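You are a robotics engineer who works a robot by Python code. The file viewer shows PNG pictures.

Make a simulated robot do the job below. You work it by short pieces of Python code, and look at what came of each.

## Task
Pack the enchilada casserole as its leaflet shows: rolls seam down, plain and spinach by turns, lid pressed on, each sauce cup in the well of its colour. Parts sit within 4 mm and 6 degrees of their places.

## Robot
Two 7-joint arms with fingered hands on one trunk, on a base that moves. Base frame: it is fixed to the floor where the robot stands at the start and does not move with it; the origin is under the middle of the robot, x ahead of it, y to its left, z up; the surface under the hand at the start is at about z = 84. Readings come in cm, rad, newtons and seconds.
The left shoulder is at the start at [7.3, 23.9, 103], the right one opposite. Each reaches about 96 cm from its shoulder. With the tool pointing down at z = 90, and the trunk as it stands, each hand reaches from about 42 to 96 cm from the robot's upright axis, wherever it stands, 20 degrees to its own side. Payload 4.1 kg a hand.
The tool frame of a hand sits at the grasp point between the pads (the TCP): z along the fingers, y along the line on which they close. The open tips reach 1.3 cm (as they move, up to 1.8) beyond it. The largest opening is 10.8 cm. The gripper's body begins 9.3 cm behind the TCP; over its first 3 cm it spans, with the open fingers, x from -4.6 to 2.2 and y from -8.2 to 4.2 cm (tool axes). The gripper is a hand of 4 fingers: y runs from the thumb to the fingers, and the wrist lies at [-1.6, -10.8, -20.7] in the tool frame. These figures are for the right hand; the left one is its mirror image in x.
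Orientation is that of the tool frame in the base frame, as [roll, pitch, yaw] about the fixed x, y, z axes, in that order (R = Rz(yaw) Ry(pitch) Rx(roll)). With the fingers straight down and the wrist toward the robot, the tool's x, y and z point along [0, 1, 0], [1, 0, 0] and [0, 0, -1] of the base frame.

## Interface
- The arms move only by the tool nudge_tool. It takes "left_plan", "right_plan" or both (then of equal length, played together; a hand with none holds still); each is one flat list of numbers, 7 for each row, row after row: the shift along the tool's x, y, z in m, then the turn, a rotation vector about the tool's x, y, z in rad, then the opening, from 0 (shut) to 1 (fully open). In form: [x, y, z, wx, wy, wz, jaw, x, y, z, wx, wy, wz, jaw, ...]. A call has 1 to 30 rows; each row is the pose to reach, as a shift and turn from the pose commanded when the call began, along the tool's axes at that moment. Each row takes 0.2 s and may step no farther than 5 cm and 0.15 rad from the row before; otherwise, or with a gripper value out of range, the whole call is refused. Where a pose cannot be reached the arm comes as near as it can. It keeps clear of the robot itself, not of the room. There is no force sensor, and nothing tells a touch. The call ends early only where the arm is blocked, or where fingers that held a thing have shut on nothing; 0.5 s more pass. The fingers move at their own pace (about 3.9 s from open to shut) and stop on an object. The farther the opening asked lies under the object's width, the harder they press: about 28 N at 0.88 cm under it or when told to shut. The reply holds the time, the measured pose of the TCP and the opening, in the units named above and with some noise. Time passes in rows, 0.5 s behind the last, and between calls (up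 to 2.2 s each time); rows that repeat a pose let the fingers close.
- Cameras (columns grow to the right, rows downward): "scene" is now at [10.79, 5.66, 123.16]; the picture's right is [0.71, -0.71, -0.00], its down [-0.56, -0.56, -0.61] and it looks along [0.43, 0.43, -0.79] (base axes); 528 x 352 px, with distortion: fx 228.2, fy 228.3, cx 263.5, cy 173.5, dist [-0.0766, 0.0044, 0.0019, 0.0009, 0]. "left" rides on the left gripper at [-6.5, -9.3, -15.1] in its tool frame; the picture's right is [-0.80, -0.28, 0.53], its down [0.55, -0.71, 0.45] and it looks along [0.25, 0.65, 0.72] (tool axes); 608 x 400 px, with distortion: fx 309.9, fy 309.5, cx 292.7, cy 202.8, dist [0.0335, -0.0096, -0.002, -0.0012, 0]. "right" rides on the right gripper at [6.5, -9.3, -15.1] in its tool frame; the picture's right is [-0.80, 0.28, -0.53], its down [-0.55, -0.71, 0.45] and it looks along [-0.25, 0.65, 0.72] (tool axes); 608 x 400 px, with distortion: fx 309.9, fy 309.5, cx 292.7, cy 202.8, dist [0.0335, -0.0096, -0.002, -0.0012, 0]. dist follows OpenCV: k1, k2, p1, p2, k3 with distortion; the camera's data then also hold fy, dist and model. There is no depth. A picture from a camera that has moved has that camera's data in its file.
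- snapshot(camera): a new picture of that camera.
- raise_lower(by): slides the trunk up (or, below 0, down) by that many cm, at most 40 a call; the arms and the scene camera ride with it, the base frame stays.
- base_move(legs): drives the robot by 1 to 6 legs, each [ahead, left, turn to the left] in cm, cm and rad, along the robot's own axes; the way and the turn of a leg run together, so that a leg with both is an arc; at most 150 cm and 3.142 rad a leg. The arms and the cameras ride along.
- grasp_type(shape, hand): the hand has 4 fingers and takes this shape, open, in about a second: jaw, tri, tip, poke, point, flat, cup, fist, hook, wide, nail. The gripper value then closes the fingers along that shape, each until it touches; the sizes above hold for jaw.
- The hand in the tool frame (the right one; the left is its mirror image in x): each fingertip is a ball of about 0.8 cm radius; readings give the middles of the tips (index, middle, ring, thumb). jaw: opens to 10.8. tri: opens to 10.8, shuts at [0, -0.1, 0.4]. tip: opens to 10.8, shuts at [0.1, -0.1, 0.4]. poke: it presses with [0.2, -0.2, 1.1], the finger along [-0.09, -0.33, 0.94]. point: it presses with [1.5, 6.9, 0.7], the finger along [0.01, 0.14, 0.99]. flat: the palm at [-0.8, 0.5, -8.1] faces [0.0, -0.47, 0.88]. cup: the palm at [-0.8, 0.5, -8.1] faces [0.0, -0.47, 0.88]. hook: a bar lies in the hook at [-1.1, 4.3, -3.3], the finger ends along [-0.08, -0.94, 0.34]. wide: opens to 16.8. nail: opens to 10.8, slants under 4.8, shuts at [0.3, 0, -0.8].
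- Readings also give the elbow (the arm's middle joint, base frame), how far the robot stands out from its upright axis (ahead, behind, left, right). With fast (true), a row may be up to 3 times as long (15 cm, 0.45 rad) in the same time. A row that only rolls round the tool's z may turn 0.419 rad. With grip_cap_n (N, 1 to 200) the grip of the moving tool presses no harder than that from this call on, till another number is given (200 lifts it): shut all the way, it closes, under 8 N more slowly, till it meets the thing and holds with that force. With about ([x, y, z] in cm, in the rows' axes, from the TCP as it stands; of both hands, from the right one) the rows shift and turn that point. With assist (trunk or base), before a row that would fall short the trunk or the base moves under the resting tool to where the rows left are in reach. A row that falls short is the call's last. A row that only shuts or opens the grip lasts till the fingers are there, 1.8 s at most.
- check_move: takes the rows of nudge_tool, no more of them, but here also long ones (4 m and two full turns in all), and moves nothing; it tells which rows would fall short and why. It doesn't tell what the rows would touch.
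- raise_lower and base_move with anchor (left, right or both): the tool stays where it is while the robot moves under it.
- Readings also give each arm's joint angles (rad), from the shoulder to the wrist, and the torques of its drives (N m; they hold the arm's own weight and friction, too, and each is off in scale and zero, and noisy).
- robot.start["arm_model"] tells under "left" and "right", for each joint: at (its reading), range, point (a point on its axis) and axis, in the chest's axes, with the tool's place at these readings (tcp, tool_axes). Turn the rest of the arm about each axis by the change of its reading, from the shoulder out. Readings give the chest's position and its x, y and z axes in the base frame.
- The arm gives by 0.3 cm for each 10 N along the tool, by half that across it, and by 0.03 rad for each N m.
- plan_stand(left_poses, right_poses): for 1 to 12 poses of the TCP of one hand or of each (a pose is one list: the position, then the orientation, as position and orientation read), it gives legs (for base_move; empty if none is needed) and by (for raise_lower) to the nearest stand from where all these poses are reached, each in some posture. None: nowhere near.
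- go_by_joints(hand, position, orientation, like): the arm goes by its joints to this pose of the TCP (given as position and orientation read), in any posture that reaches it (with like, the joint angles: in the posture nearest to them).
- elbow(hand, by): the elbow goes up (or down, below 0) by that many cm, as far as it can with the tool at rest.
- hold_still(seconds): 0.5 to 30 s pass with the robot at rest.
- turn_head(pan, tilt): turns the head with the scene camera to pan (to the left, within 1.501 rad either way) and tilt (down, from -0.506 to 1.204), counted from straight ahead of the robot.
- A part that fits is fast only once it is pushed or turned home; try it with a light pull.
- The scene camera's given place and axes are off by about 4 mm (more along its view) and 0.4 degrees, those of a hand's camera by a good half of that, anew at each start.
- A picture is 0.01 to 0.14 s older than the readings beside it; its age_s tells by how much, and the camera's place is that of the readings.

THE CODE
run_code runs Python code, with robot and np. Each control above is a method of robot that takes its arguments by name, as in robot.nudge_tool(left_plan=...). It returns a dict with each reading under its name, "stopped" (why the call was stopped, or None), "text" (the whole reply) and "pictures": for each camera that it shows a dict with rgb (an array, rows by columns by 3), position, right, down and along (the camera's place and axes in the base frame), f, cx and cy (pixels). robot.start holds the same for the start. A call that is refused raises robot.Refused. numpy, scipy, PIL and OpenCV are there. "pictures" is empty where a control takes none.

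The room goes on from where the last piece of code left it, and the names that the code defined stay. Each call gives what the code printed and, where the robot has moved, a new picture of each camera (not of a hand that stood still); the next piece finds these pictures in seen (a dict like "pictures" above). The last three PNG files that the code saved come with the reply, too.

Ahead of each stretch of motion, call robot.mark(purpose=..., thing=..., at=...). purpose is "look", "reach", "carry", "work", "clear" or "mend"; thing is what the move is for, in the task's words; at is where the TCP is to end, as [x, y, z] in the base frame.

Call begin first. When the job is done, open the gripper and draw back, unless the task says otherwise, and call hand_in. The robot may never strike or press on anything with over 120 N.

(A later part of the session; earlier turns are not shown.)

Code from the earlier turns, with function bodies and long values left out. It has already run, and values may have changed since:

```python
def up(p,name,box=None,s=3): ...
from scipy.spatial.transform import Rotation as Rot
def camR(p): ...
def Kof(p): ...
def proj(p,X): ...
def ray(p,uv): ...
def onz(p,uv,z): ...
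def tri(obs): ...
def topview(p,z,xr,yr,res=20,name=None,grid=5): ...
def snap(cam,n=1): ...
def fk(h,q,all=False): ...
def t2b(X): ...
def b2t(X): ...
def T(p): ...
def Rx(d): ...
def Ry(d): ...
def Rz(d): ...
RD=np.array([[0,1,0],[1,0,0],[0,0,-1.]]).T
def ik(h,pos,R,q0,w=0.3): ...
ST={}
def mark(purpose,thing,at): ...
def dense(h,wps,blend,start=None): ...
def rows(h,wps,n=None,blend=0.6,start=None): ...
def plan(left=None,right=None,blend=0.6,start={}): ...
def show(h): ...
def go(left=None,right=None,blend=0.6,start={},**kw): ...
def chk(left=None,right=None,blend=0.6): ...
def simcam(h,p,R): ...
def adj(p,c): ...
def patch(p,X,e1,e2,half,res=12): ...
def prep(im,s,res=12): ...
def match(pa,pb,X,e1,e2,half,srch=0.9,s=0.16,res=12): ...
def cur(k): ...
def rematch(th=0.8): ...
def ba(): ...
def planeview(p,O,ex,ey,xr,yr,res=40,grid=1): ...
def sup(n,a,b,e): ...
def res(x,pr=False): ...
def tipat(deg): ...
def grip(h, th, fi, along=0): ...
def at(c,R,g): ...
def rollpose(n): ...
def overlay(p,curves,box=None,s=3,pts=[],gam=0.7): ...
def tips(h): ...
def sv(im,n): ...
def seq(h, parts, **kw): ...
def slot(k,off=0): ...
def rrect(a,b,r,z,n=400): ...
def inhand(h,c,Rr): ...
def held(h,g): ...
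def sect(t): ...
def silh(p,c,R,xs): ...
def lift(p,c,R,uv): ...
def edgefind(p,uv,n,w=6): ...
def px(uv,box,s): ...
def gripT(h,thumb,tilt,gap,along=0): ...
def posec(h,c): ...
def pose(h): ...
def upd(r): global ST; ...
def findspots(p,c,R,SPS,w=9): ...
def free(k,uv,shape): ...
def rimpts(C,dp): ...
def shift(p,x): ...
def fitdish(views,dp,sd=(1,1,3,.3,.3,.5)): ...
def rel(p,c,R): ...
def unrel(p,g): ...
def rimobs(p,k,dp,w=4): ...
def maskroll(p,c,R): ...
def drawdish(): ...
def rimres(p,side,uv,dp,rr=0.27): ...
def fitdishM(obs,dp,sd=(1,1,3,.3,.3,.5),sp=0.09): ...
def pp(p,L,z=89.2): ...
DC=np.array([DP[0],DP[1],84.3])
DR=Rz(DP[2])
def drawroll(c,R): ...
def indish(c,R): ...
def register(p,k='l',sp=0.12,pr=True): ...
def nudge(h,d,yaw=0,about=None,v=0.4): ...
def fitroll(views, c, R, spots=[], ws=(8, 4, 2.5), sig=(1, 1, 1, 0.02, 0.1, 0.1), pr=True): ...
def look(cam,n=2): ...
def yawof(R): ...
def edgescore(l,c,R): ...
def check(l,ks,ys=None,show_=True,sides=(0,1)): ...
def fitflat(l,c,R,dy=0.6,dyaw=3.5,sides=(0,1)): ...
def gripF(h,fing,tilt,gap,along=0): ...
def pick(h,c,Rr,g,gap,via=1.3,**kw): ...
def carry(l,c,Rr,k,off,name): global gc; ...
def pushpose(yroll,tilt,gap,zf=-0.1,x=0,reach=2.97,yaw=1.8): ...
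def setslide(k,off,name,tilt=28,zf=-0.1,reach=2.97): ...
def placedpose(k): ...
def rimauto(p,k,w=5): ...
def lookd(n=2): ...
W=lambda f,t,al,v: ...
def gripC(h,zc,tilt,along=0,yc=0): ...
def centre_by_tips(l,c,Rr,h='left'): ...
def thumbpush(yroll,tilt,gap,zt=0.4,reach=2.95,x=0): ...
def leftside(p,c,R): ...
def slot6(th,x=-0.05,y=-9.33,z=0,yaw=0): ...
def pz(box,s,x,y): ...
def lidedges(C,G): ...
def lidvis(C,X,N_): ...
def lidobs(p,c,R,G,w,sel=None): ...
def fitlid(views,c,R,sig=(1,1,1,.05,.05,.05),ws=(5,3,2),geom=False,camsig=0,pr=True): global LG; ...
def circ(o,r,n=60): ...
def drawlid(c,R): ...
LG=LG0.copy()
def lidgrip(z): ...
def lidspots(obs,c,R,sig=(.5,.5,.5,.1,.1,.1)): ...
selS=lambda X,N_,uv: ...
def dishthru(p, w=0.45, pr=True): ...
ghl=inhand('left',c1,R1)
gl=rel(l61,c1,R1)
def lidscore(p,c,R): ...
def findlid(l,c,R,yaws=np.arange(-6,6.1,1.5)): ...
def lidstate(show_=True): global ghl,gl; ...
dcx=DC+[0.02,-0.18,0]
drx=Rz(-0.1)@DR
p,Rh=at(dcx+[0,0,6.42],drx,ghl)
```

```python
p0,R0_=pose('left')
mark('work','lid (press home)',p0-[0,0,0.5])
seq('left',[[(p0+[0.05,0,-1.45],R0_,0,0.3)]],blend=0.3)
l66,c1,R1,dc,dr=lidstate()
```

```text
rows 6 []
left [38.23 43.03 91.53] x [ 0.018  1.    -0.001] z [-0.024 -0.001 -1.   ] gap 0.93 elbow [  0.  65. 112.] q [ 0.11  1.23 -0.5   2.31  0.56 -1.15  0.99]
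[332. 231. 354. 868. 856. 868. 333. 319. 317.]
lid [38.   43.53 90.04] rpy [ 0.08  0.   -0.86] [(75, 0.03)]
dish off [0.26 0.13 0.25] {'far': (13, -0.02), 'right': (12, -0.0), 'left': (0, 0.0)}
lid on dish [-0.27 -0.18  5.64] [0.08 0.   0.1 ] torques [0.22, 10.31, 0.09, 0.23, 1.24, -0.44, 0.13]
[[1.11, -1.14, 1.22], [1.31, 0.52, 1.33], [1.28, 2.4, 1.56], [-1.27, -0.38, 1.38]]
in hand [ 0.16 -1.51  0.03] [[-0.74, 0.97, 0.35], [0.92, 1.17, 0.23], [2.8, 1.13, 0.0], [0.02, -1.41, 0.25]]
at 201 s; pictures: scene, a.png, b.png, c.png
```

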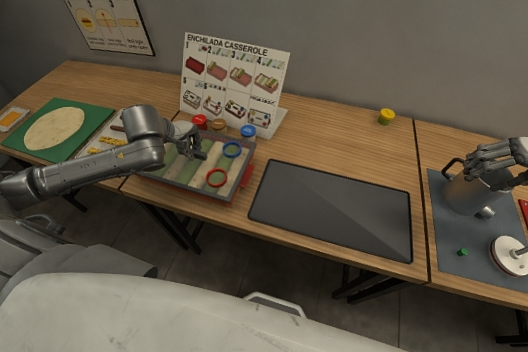

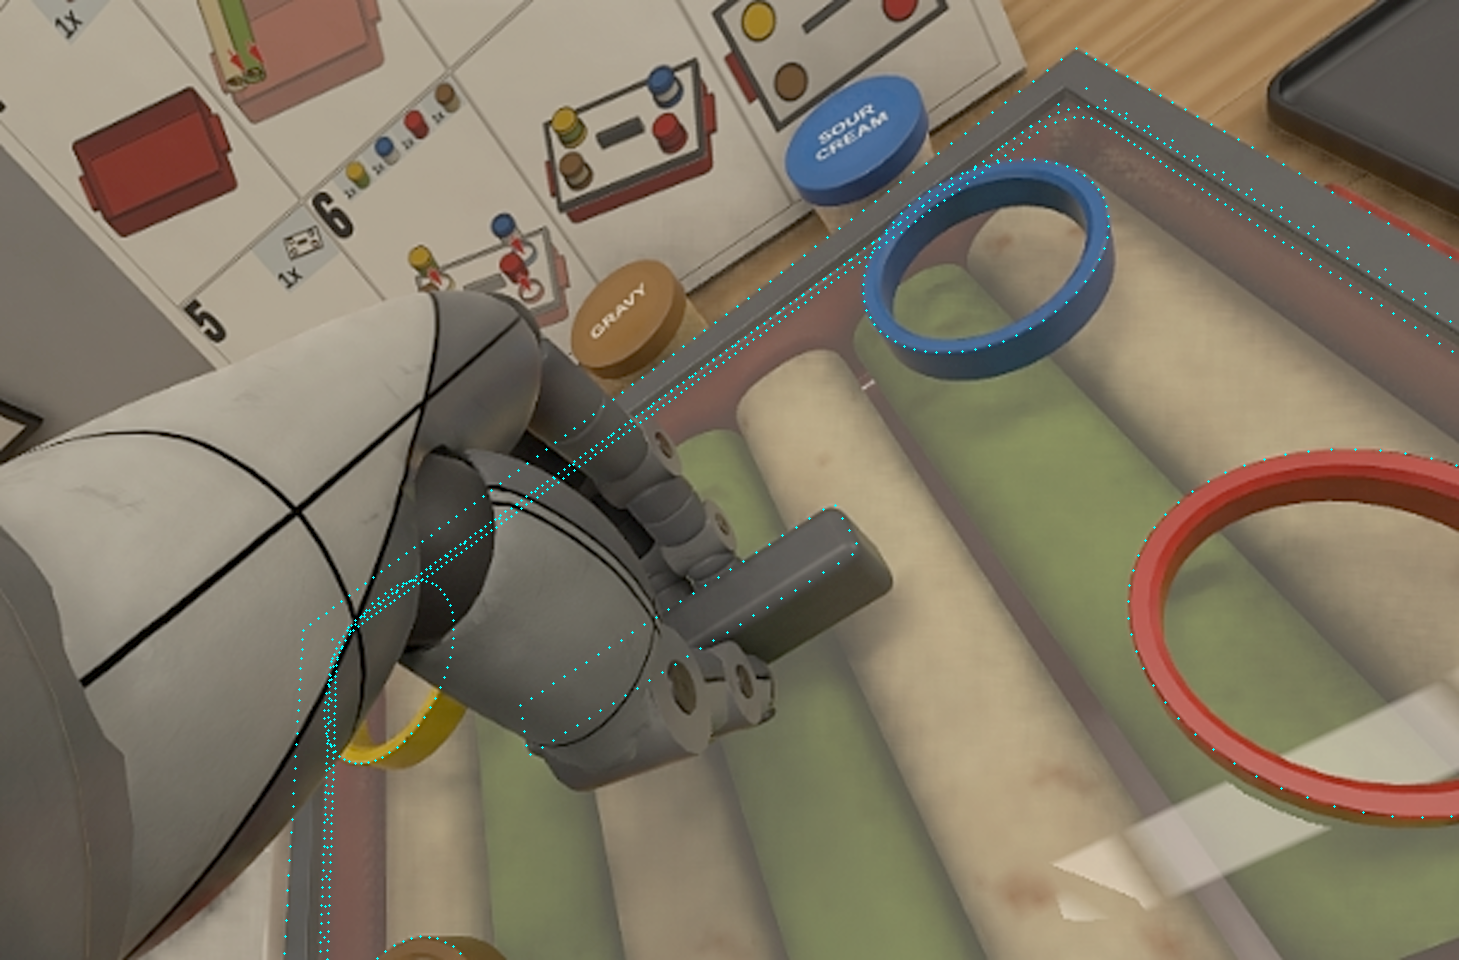

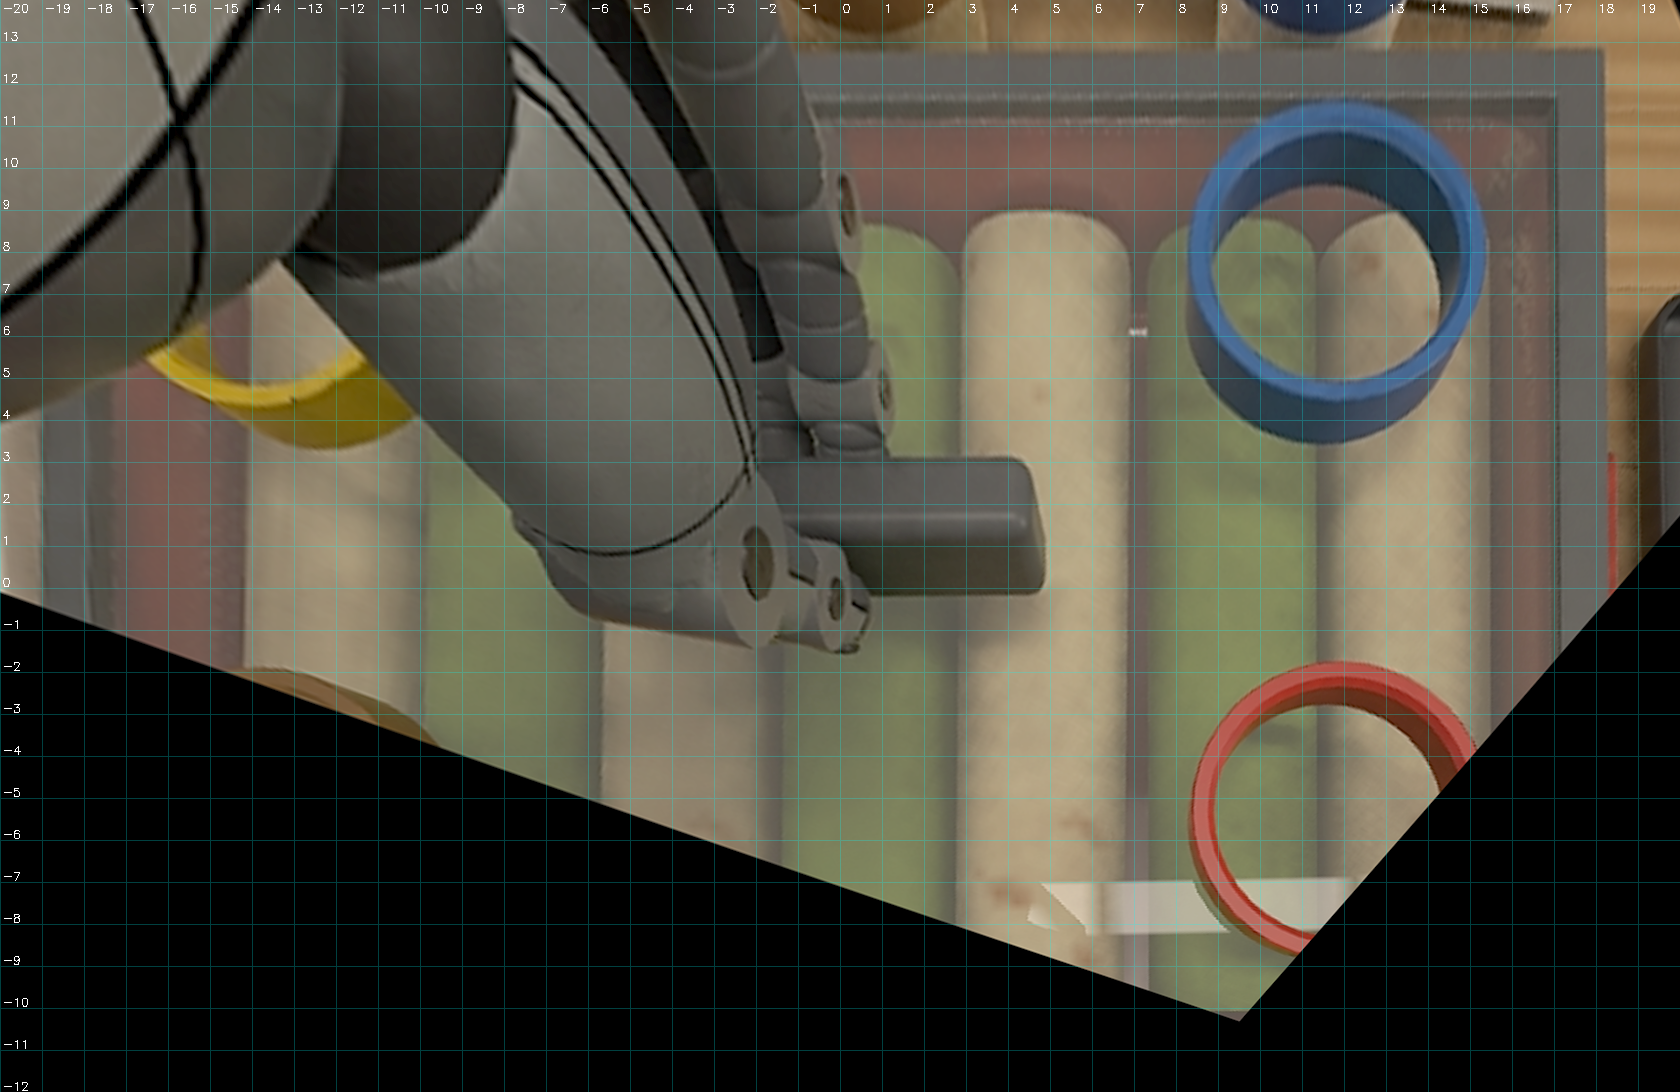

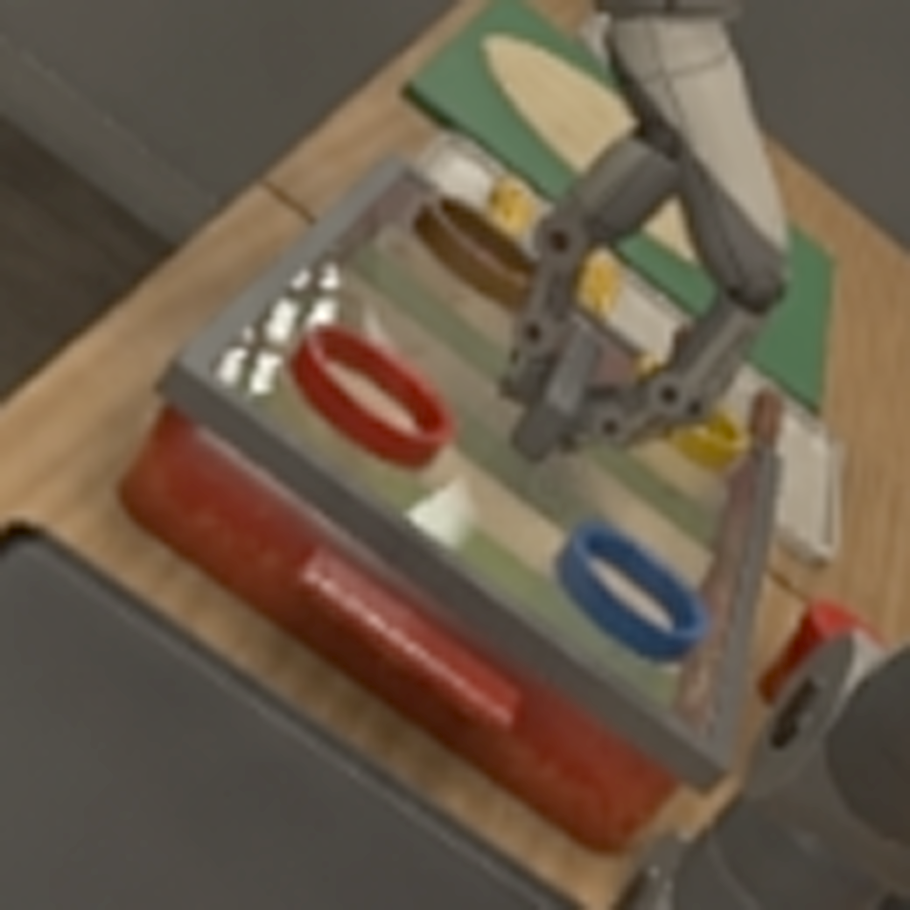

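```python
def jac(h,q):
    P0,R0_=fk(h,q); J=[]
    for i in range(7):
        d=np.array(q,float); d[i]+=1e-4; P1,R1_=fk(h,d); J.append(np.r_[(P1-P0)/1e-2,Rot.from_matrix(R1_@R0_.T).as_rotvec()/1e-4])
    return np.array(J)
def force(h,t0):
    J=jac(h,np.array(ST[h+'_joint angles'])); d=np.array(ST[h+'_joint torques'])-t0
    F_=np.linalg.lstsq(J[:,:3],d,rcond=None)[0]; print('force by hand',np.round(F_,1),'res',np.round(d-J[:,:3]@F_,1)); return F_
T0=np.array([9.66,15.85,9.66,5.12,-1.63,0.53,0.16]); force('left',T0)
p0,R0_=pose('left')
seq('left',[[(p0+[0.05,0,-1.3],Rz(-0.3)@R0_,0,0.3)]],blend=0.3); force('left',T0)
l67,c1,R1,dc,dr=lidstate()
```

```text
force by hand [  5.3  -3.  -27.9] res [-0.3 -0.3  0.4  0.  -0.2 -0.2  0.1]
rows 5 []
left [38.15 42.97 91.48] x [0.025 1.    0.005] z [-0.019  0.005 -1.   ] gap 0.92 elbow [  1.  65. 112.] q [ 0.11  1.22 -0.51  2.3   0.55 -1.14  0.98]
force by hand [  6.6  -6.4 -53.5] res [-0.7 -0.6  0.7  0.1 -0.6 -0.1 -0. ]
[295. 301. 393. 570. 871. 871. 871. 325. 287.]
lid [37.92 43.52 89.9 ] rpy [ 0.09  0.11 -0.9 ] [(75, 0.05)]
dish off [0.   0.22 0.14] {'far': (13, 0.01), 'right': (12, 0.01), 'left': (7, 0.1)}
lid on dish [-0.09 -0.28  5.5 ] [0.09 0.11 0.17] torques [-9.9, 4.97, -9.85, -3.56, 4.24, -1.3, -0.05]
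[[1.19, -1.02, 1.3], [1.34, 0.47, 1.33], [1.33, 2.35, 1.56], [-1.24, -0.41, 1.36]]
in hand [-0.1  -1.16  0.52] [[-0.57, 1.03, 0.26], [0.92, 1.17, 0.23], [2.8, 1.13, 0.0], [0.02, -1.41, 0.25]]
at 202 s; pictures: scene, a.png, b.png, c.png
```

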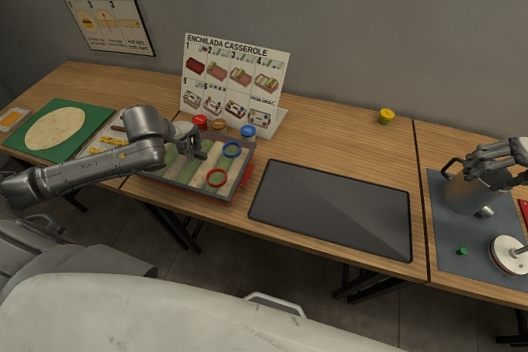

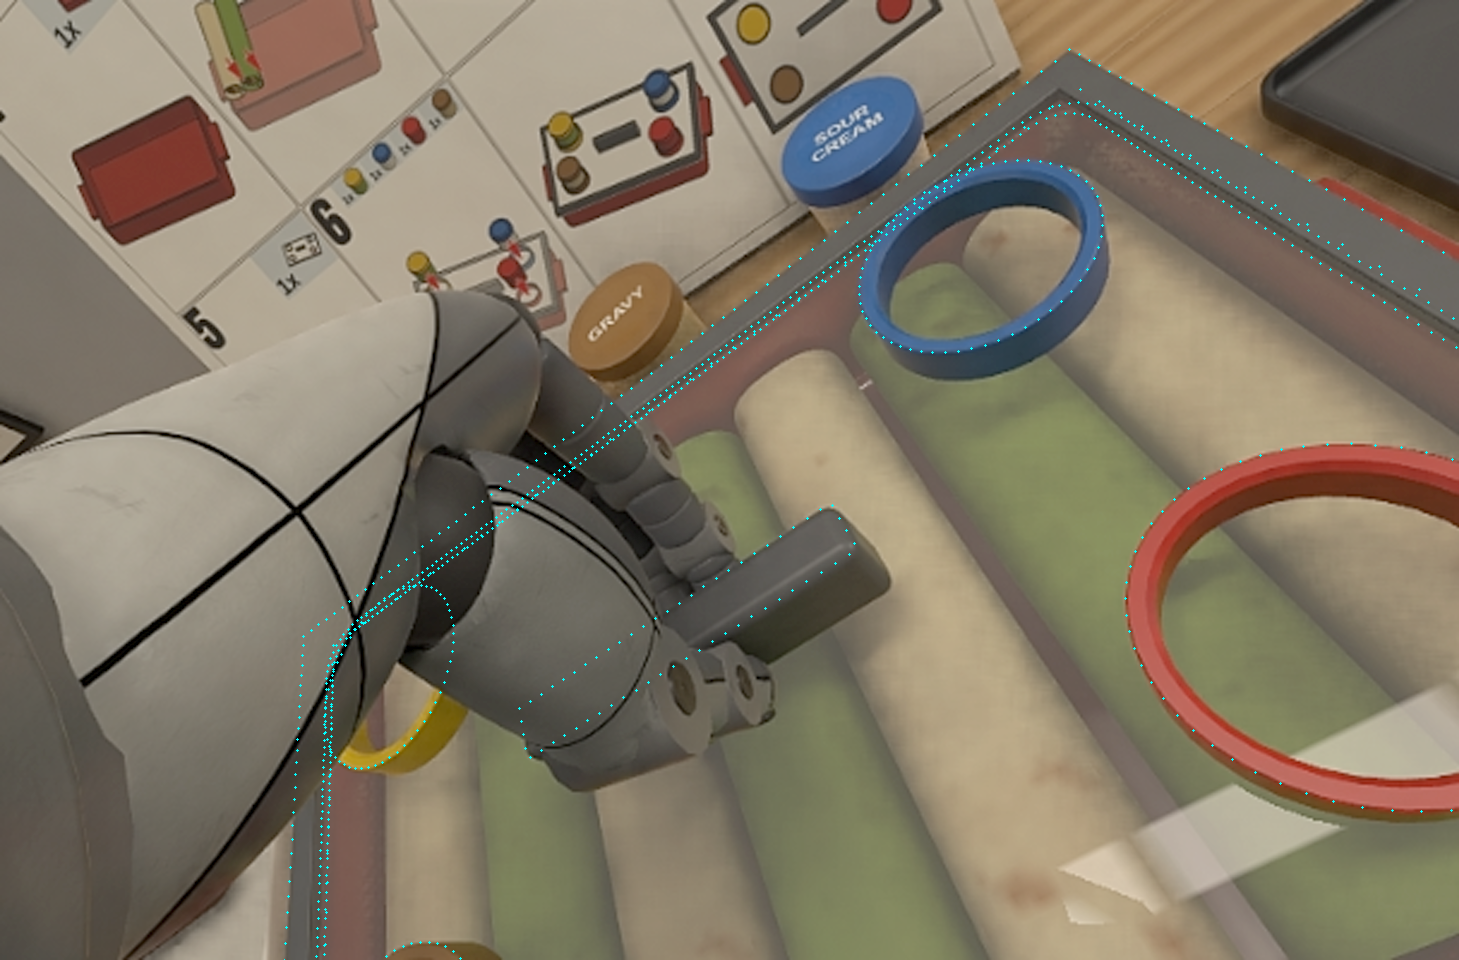

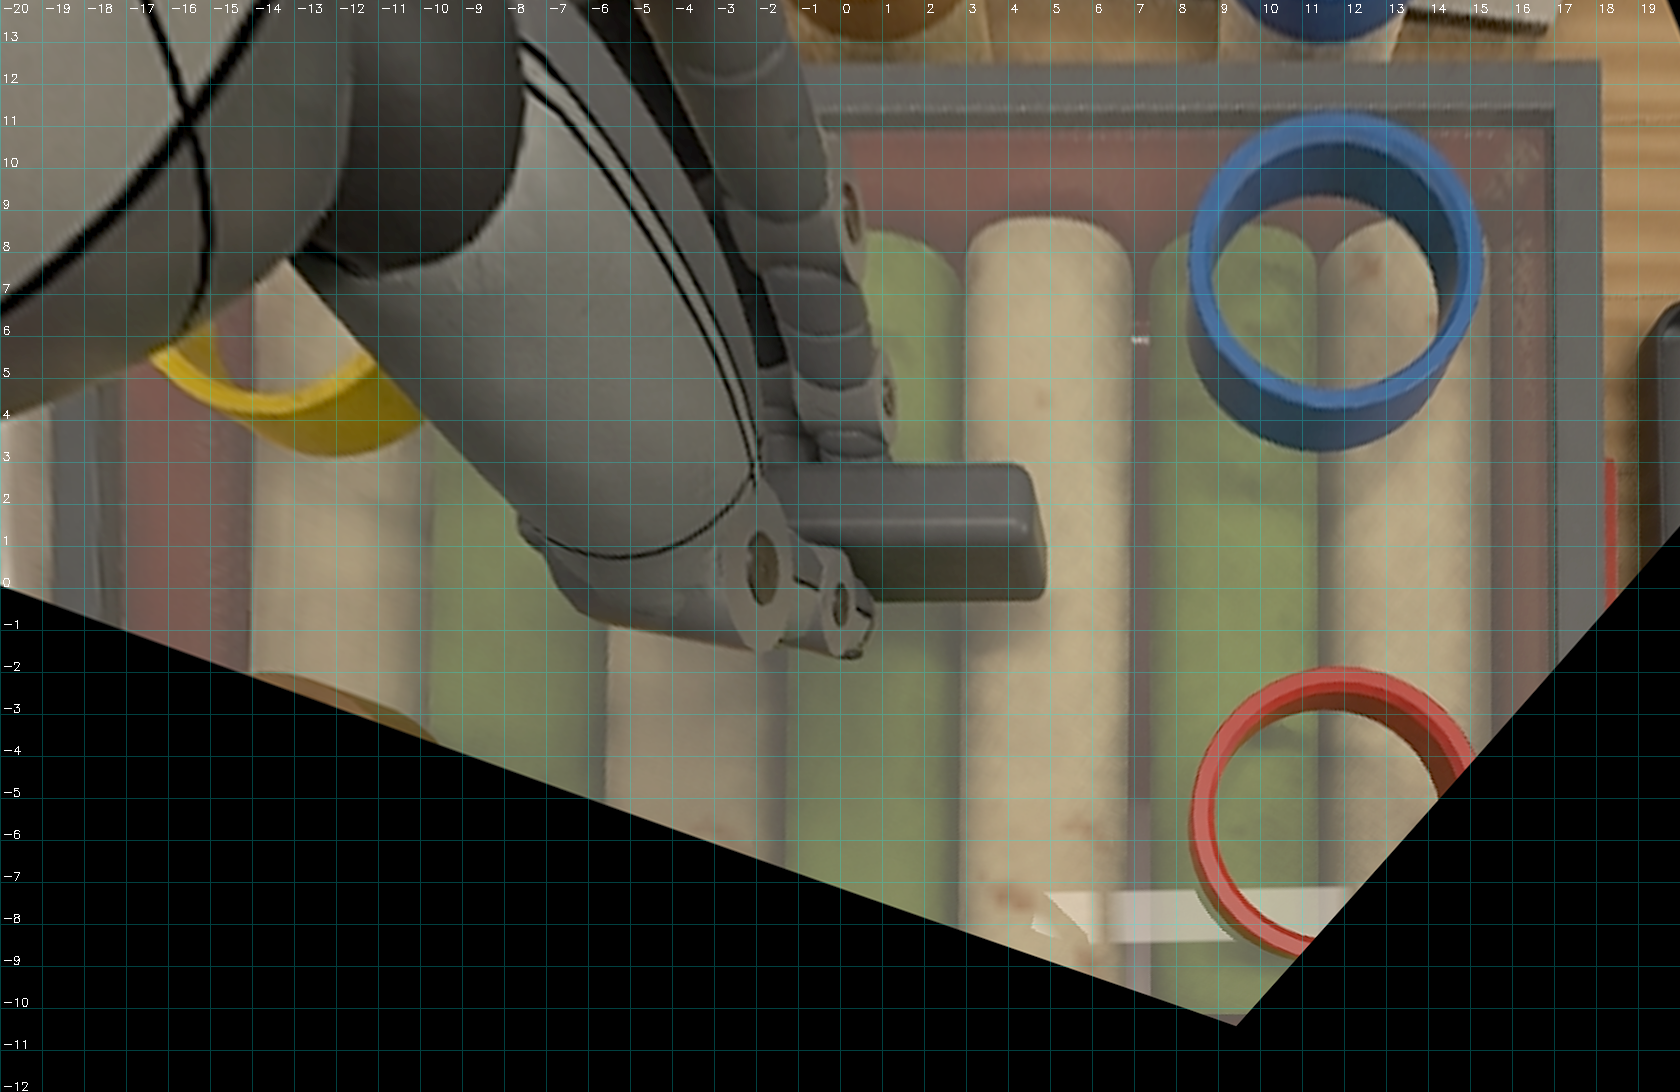

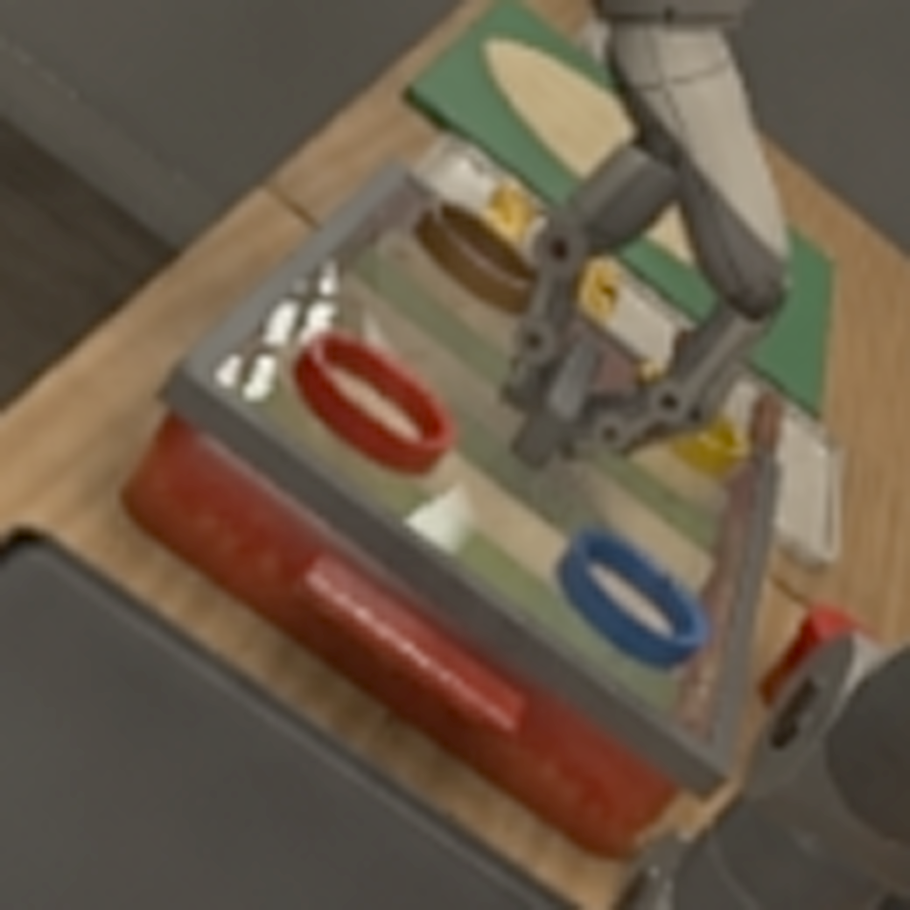

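```python
p0,R0_=pose('left')
mark('work','lid (light pull to check)',p0+[0,0,0.1])
seq('left',[[(p0+[-0.08,0.03,2.4],R0_,0,0.8),(p0+[-0.08,0.03,3.0],R0_,0,0.3)]],blend=0.3); force('left',T0)
l68,c1,R1,dc,dr=lidstate()
```

```text
rows 6 []
left [38.14 42.97 91.68] x [ 0.023  1.    -0.004] z [-0.025 -0.003 -1.   ] gap 0.88 elbow [  0.  65. 112.] q [ 0.1   1.23 -0.49  2.33  0.56 -1.15  0.99]
force by hand [-1.5  2.2  7.2] res [-0.6 -0.5  0.7  0.  -0.4 -0.  -0. ]
[194. 314. 377. 868. 868. 868. 310. 318. 320.]
lid [37.94 43.57 89.91] rpy [ 0.09  0.11 -0.83] [(76, 0.06)]
dish off [0.02 0.27 0.19] {'far': (13, -0.01), 'right': (12, 0.01), 'left': (5, 0.07)}
lid on dish [-0.09 -0.27  5.51] [0.09 0.11 0.18] torques [11.12, 17.19, 13.02, 5.87, -2.97, 0.39, 0.1]
[[1.24, -1.09, 1.3], [1.2, 0.47, 1.27], [1.23, 2.35, 1.58], [-1.3, -0.36, 1.51]]
in hand [ 0.24 -1.5   0.32] [[-0.7, 1.14, 0.39], [0.86, 1.09, 0.42], [2.74, 1.1, 0.1], [0.02, -1.41, 0.25]]
at 204 s; pictures: scene, right, a.png, b.png, c.png
```

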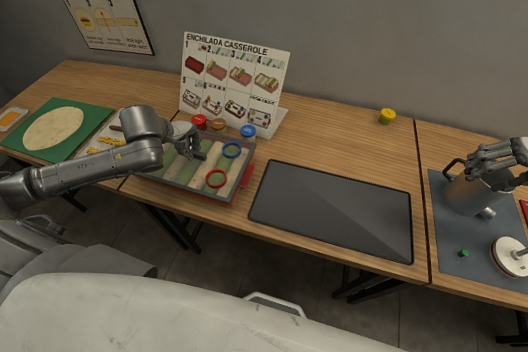

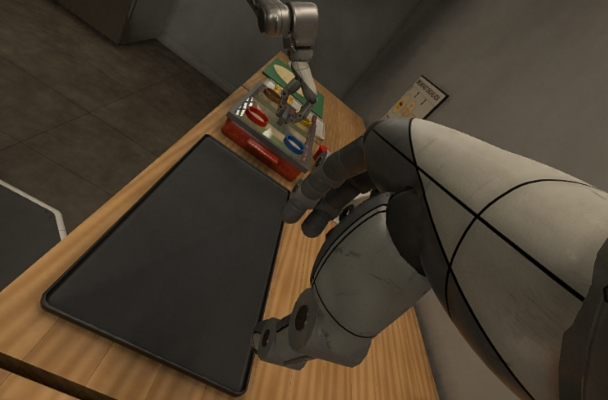

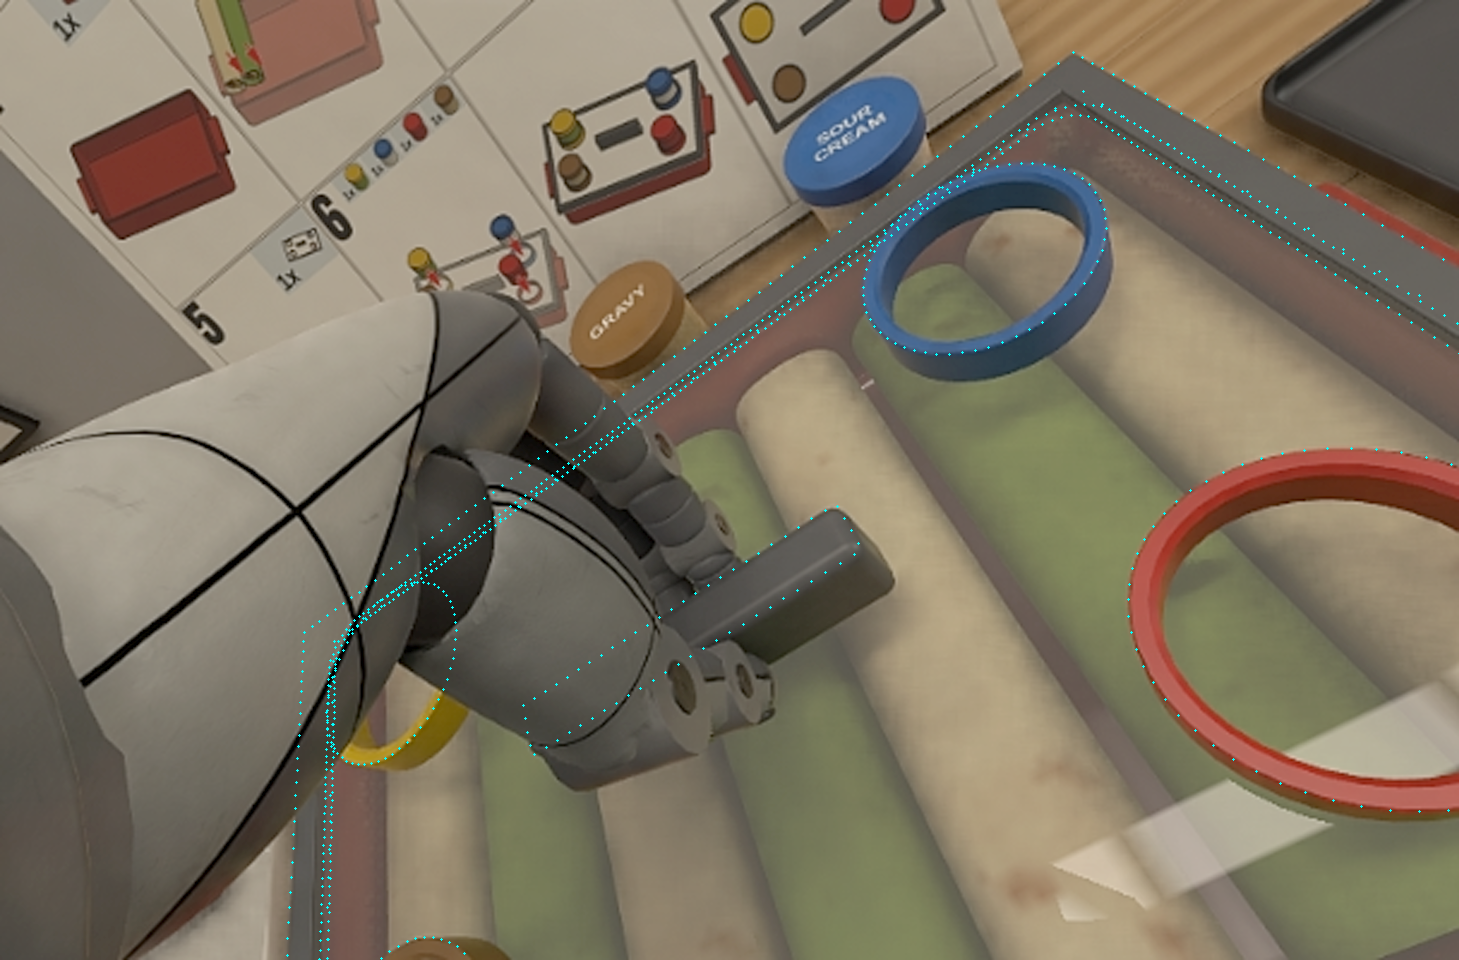

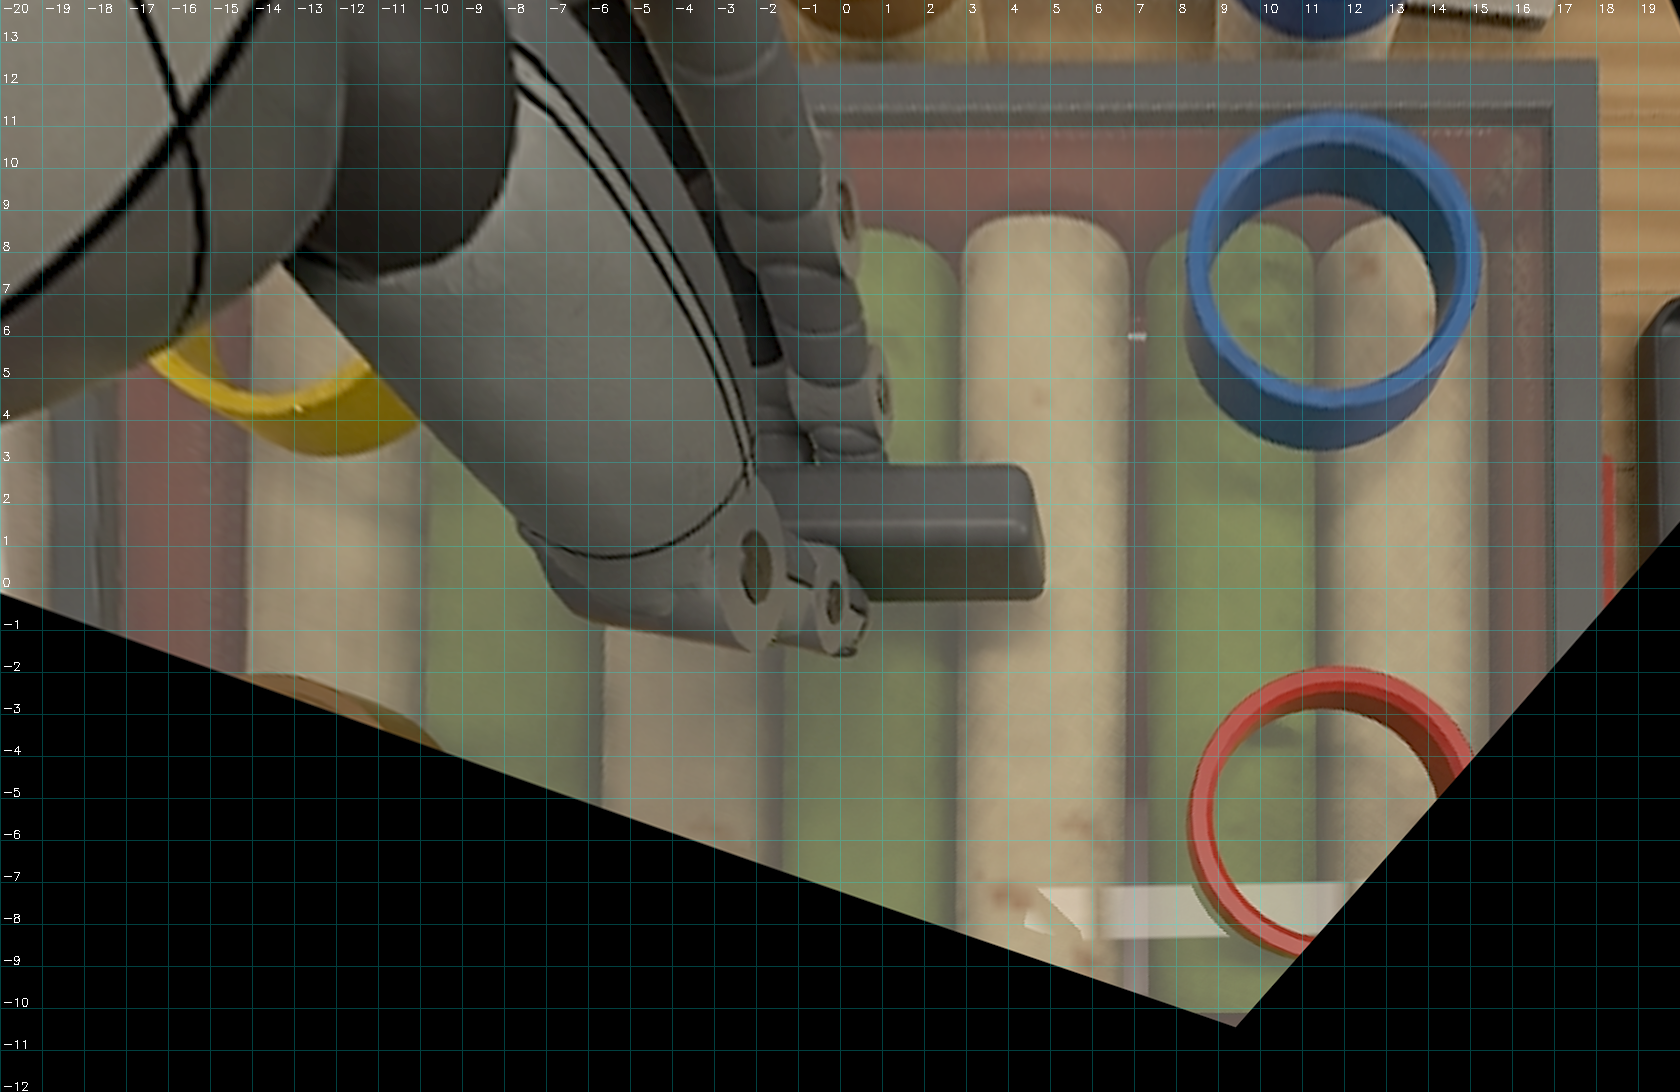

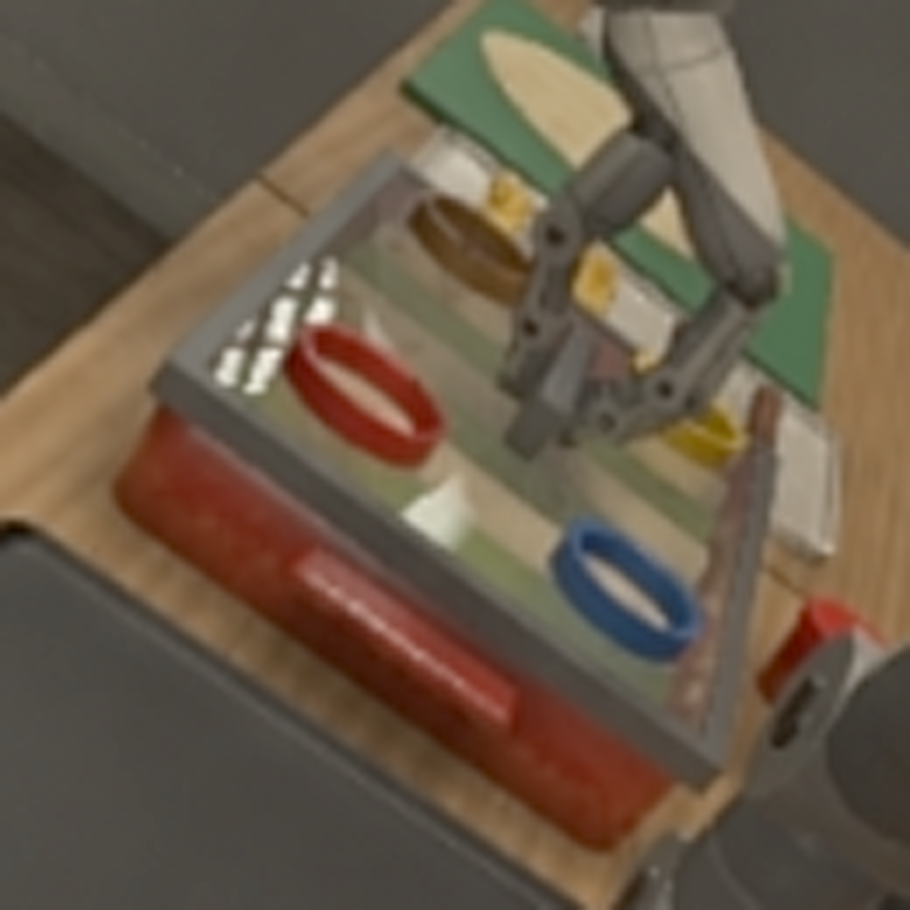

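```python
p0,R0_=pose('left')
seq('left',[[(p0+[0,0,0.42],R0_,0,0.3)]],blend=0.3); force('left',T0)
l69,c1,R1,dc,dr=lidstate()
```

```text
rows 3 []
left [38.09 43.21 92.3 ] x [ 0.017  1.    -0.005] z [-0.026 -0.005 -1.   ] gap 0.85 elbow [  0.  65. 113.] q [ 0.11  1.24 -0.48  2.34  0.57 -1.16  1.  ]
force by hand [ 2.3 -1.2 -2.2] res [ 0.2 -0.1 -0.2  0.1 -0.2 -0.5 -0.2]
[277. 331. 377. 340. 879. 879. 482. 356. 259.]
lid [37.96 43.57 90.76] rpy [-1.13 -0.48 -1.03] [(76, 0.09)]
dish off [ 0.07 -0.08  0.04] {'far': (13, -0.01), 'right': (12, 0.01), 'left': (0, 0.0)}
lid on dish [-0.13  0.08  6.36] [-1.13 -0.48  0.13] torques [10.04, 14.96, 9.07, 4.92, -1.75, 0.35, 0.02]
[[1.22, -1.12, 1.25], [1.33, 0.51, 1.26], [1.29, 2.37, 1.53], [-1.32, -0.4, 1.49]]
in hand [-0.92 -2.03  0.06] [[-0.7, 1.14, 0.39], [0.93, 1.24, 0.4], [2.8, 1.19, 0.16], [0.02, -1.41, 0.25]]
at 205 s; pictures: scene, left, a.png, b.png, c.png
```

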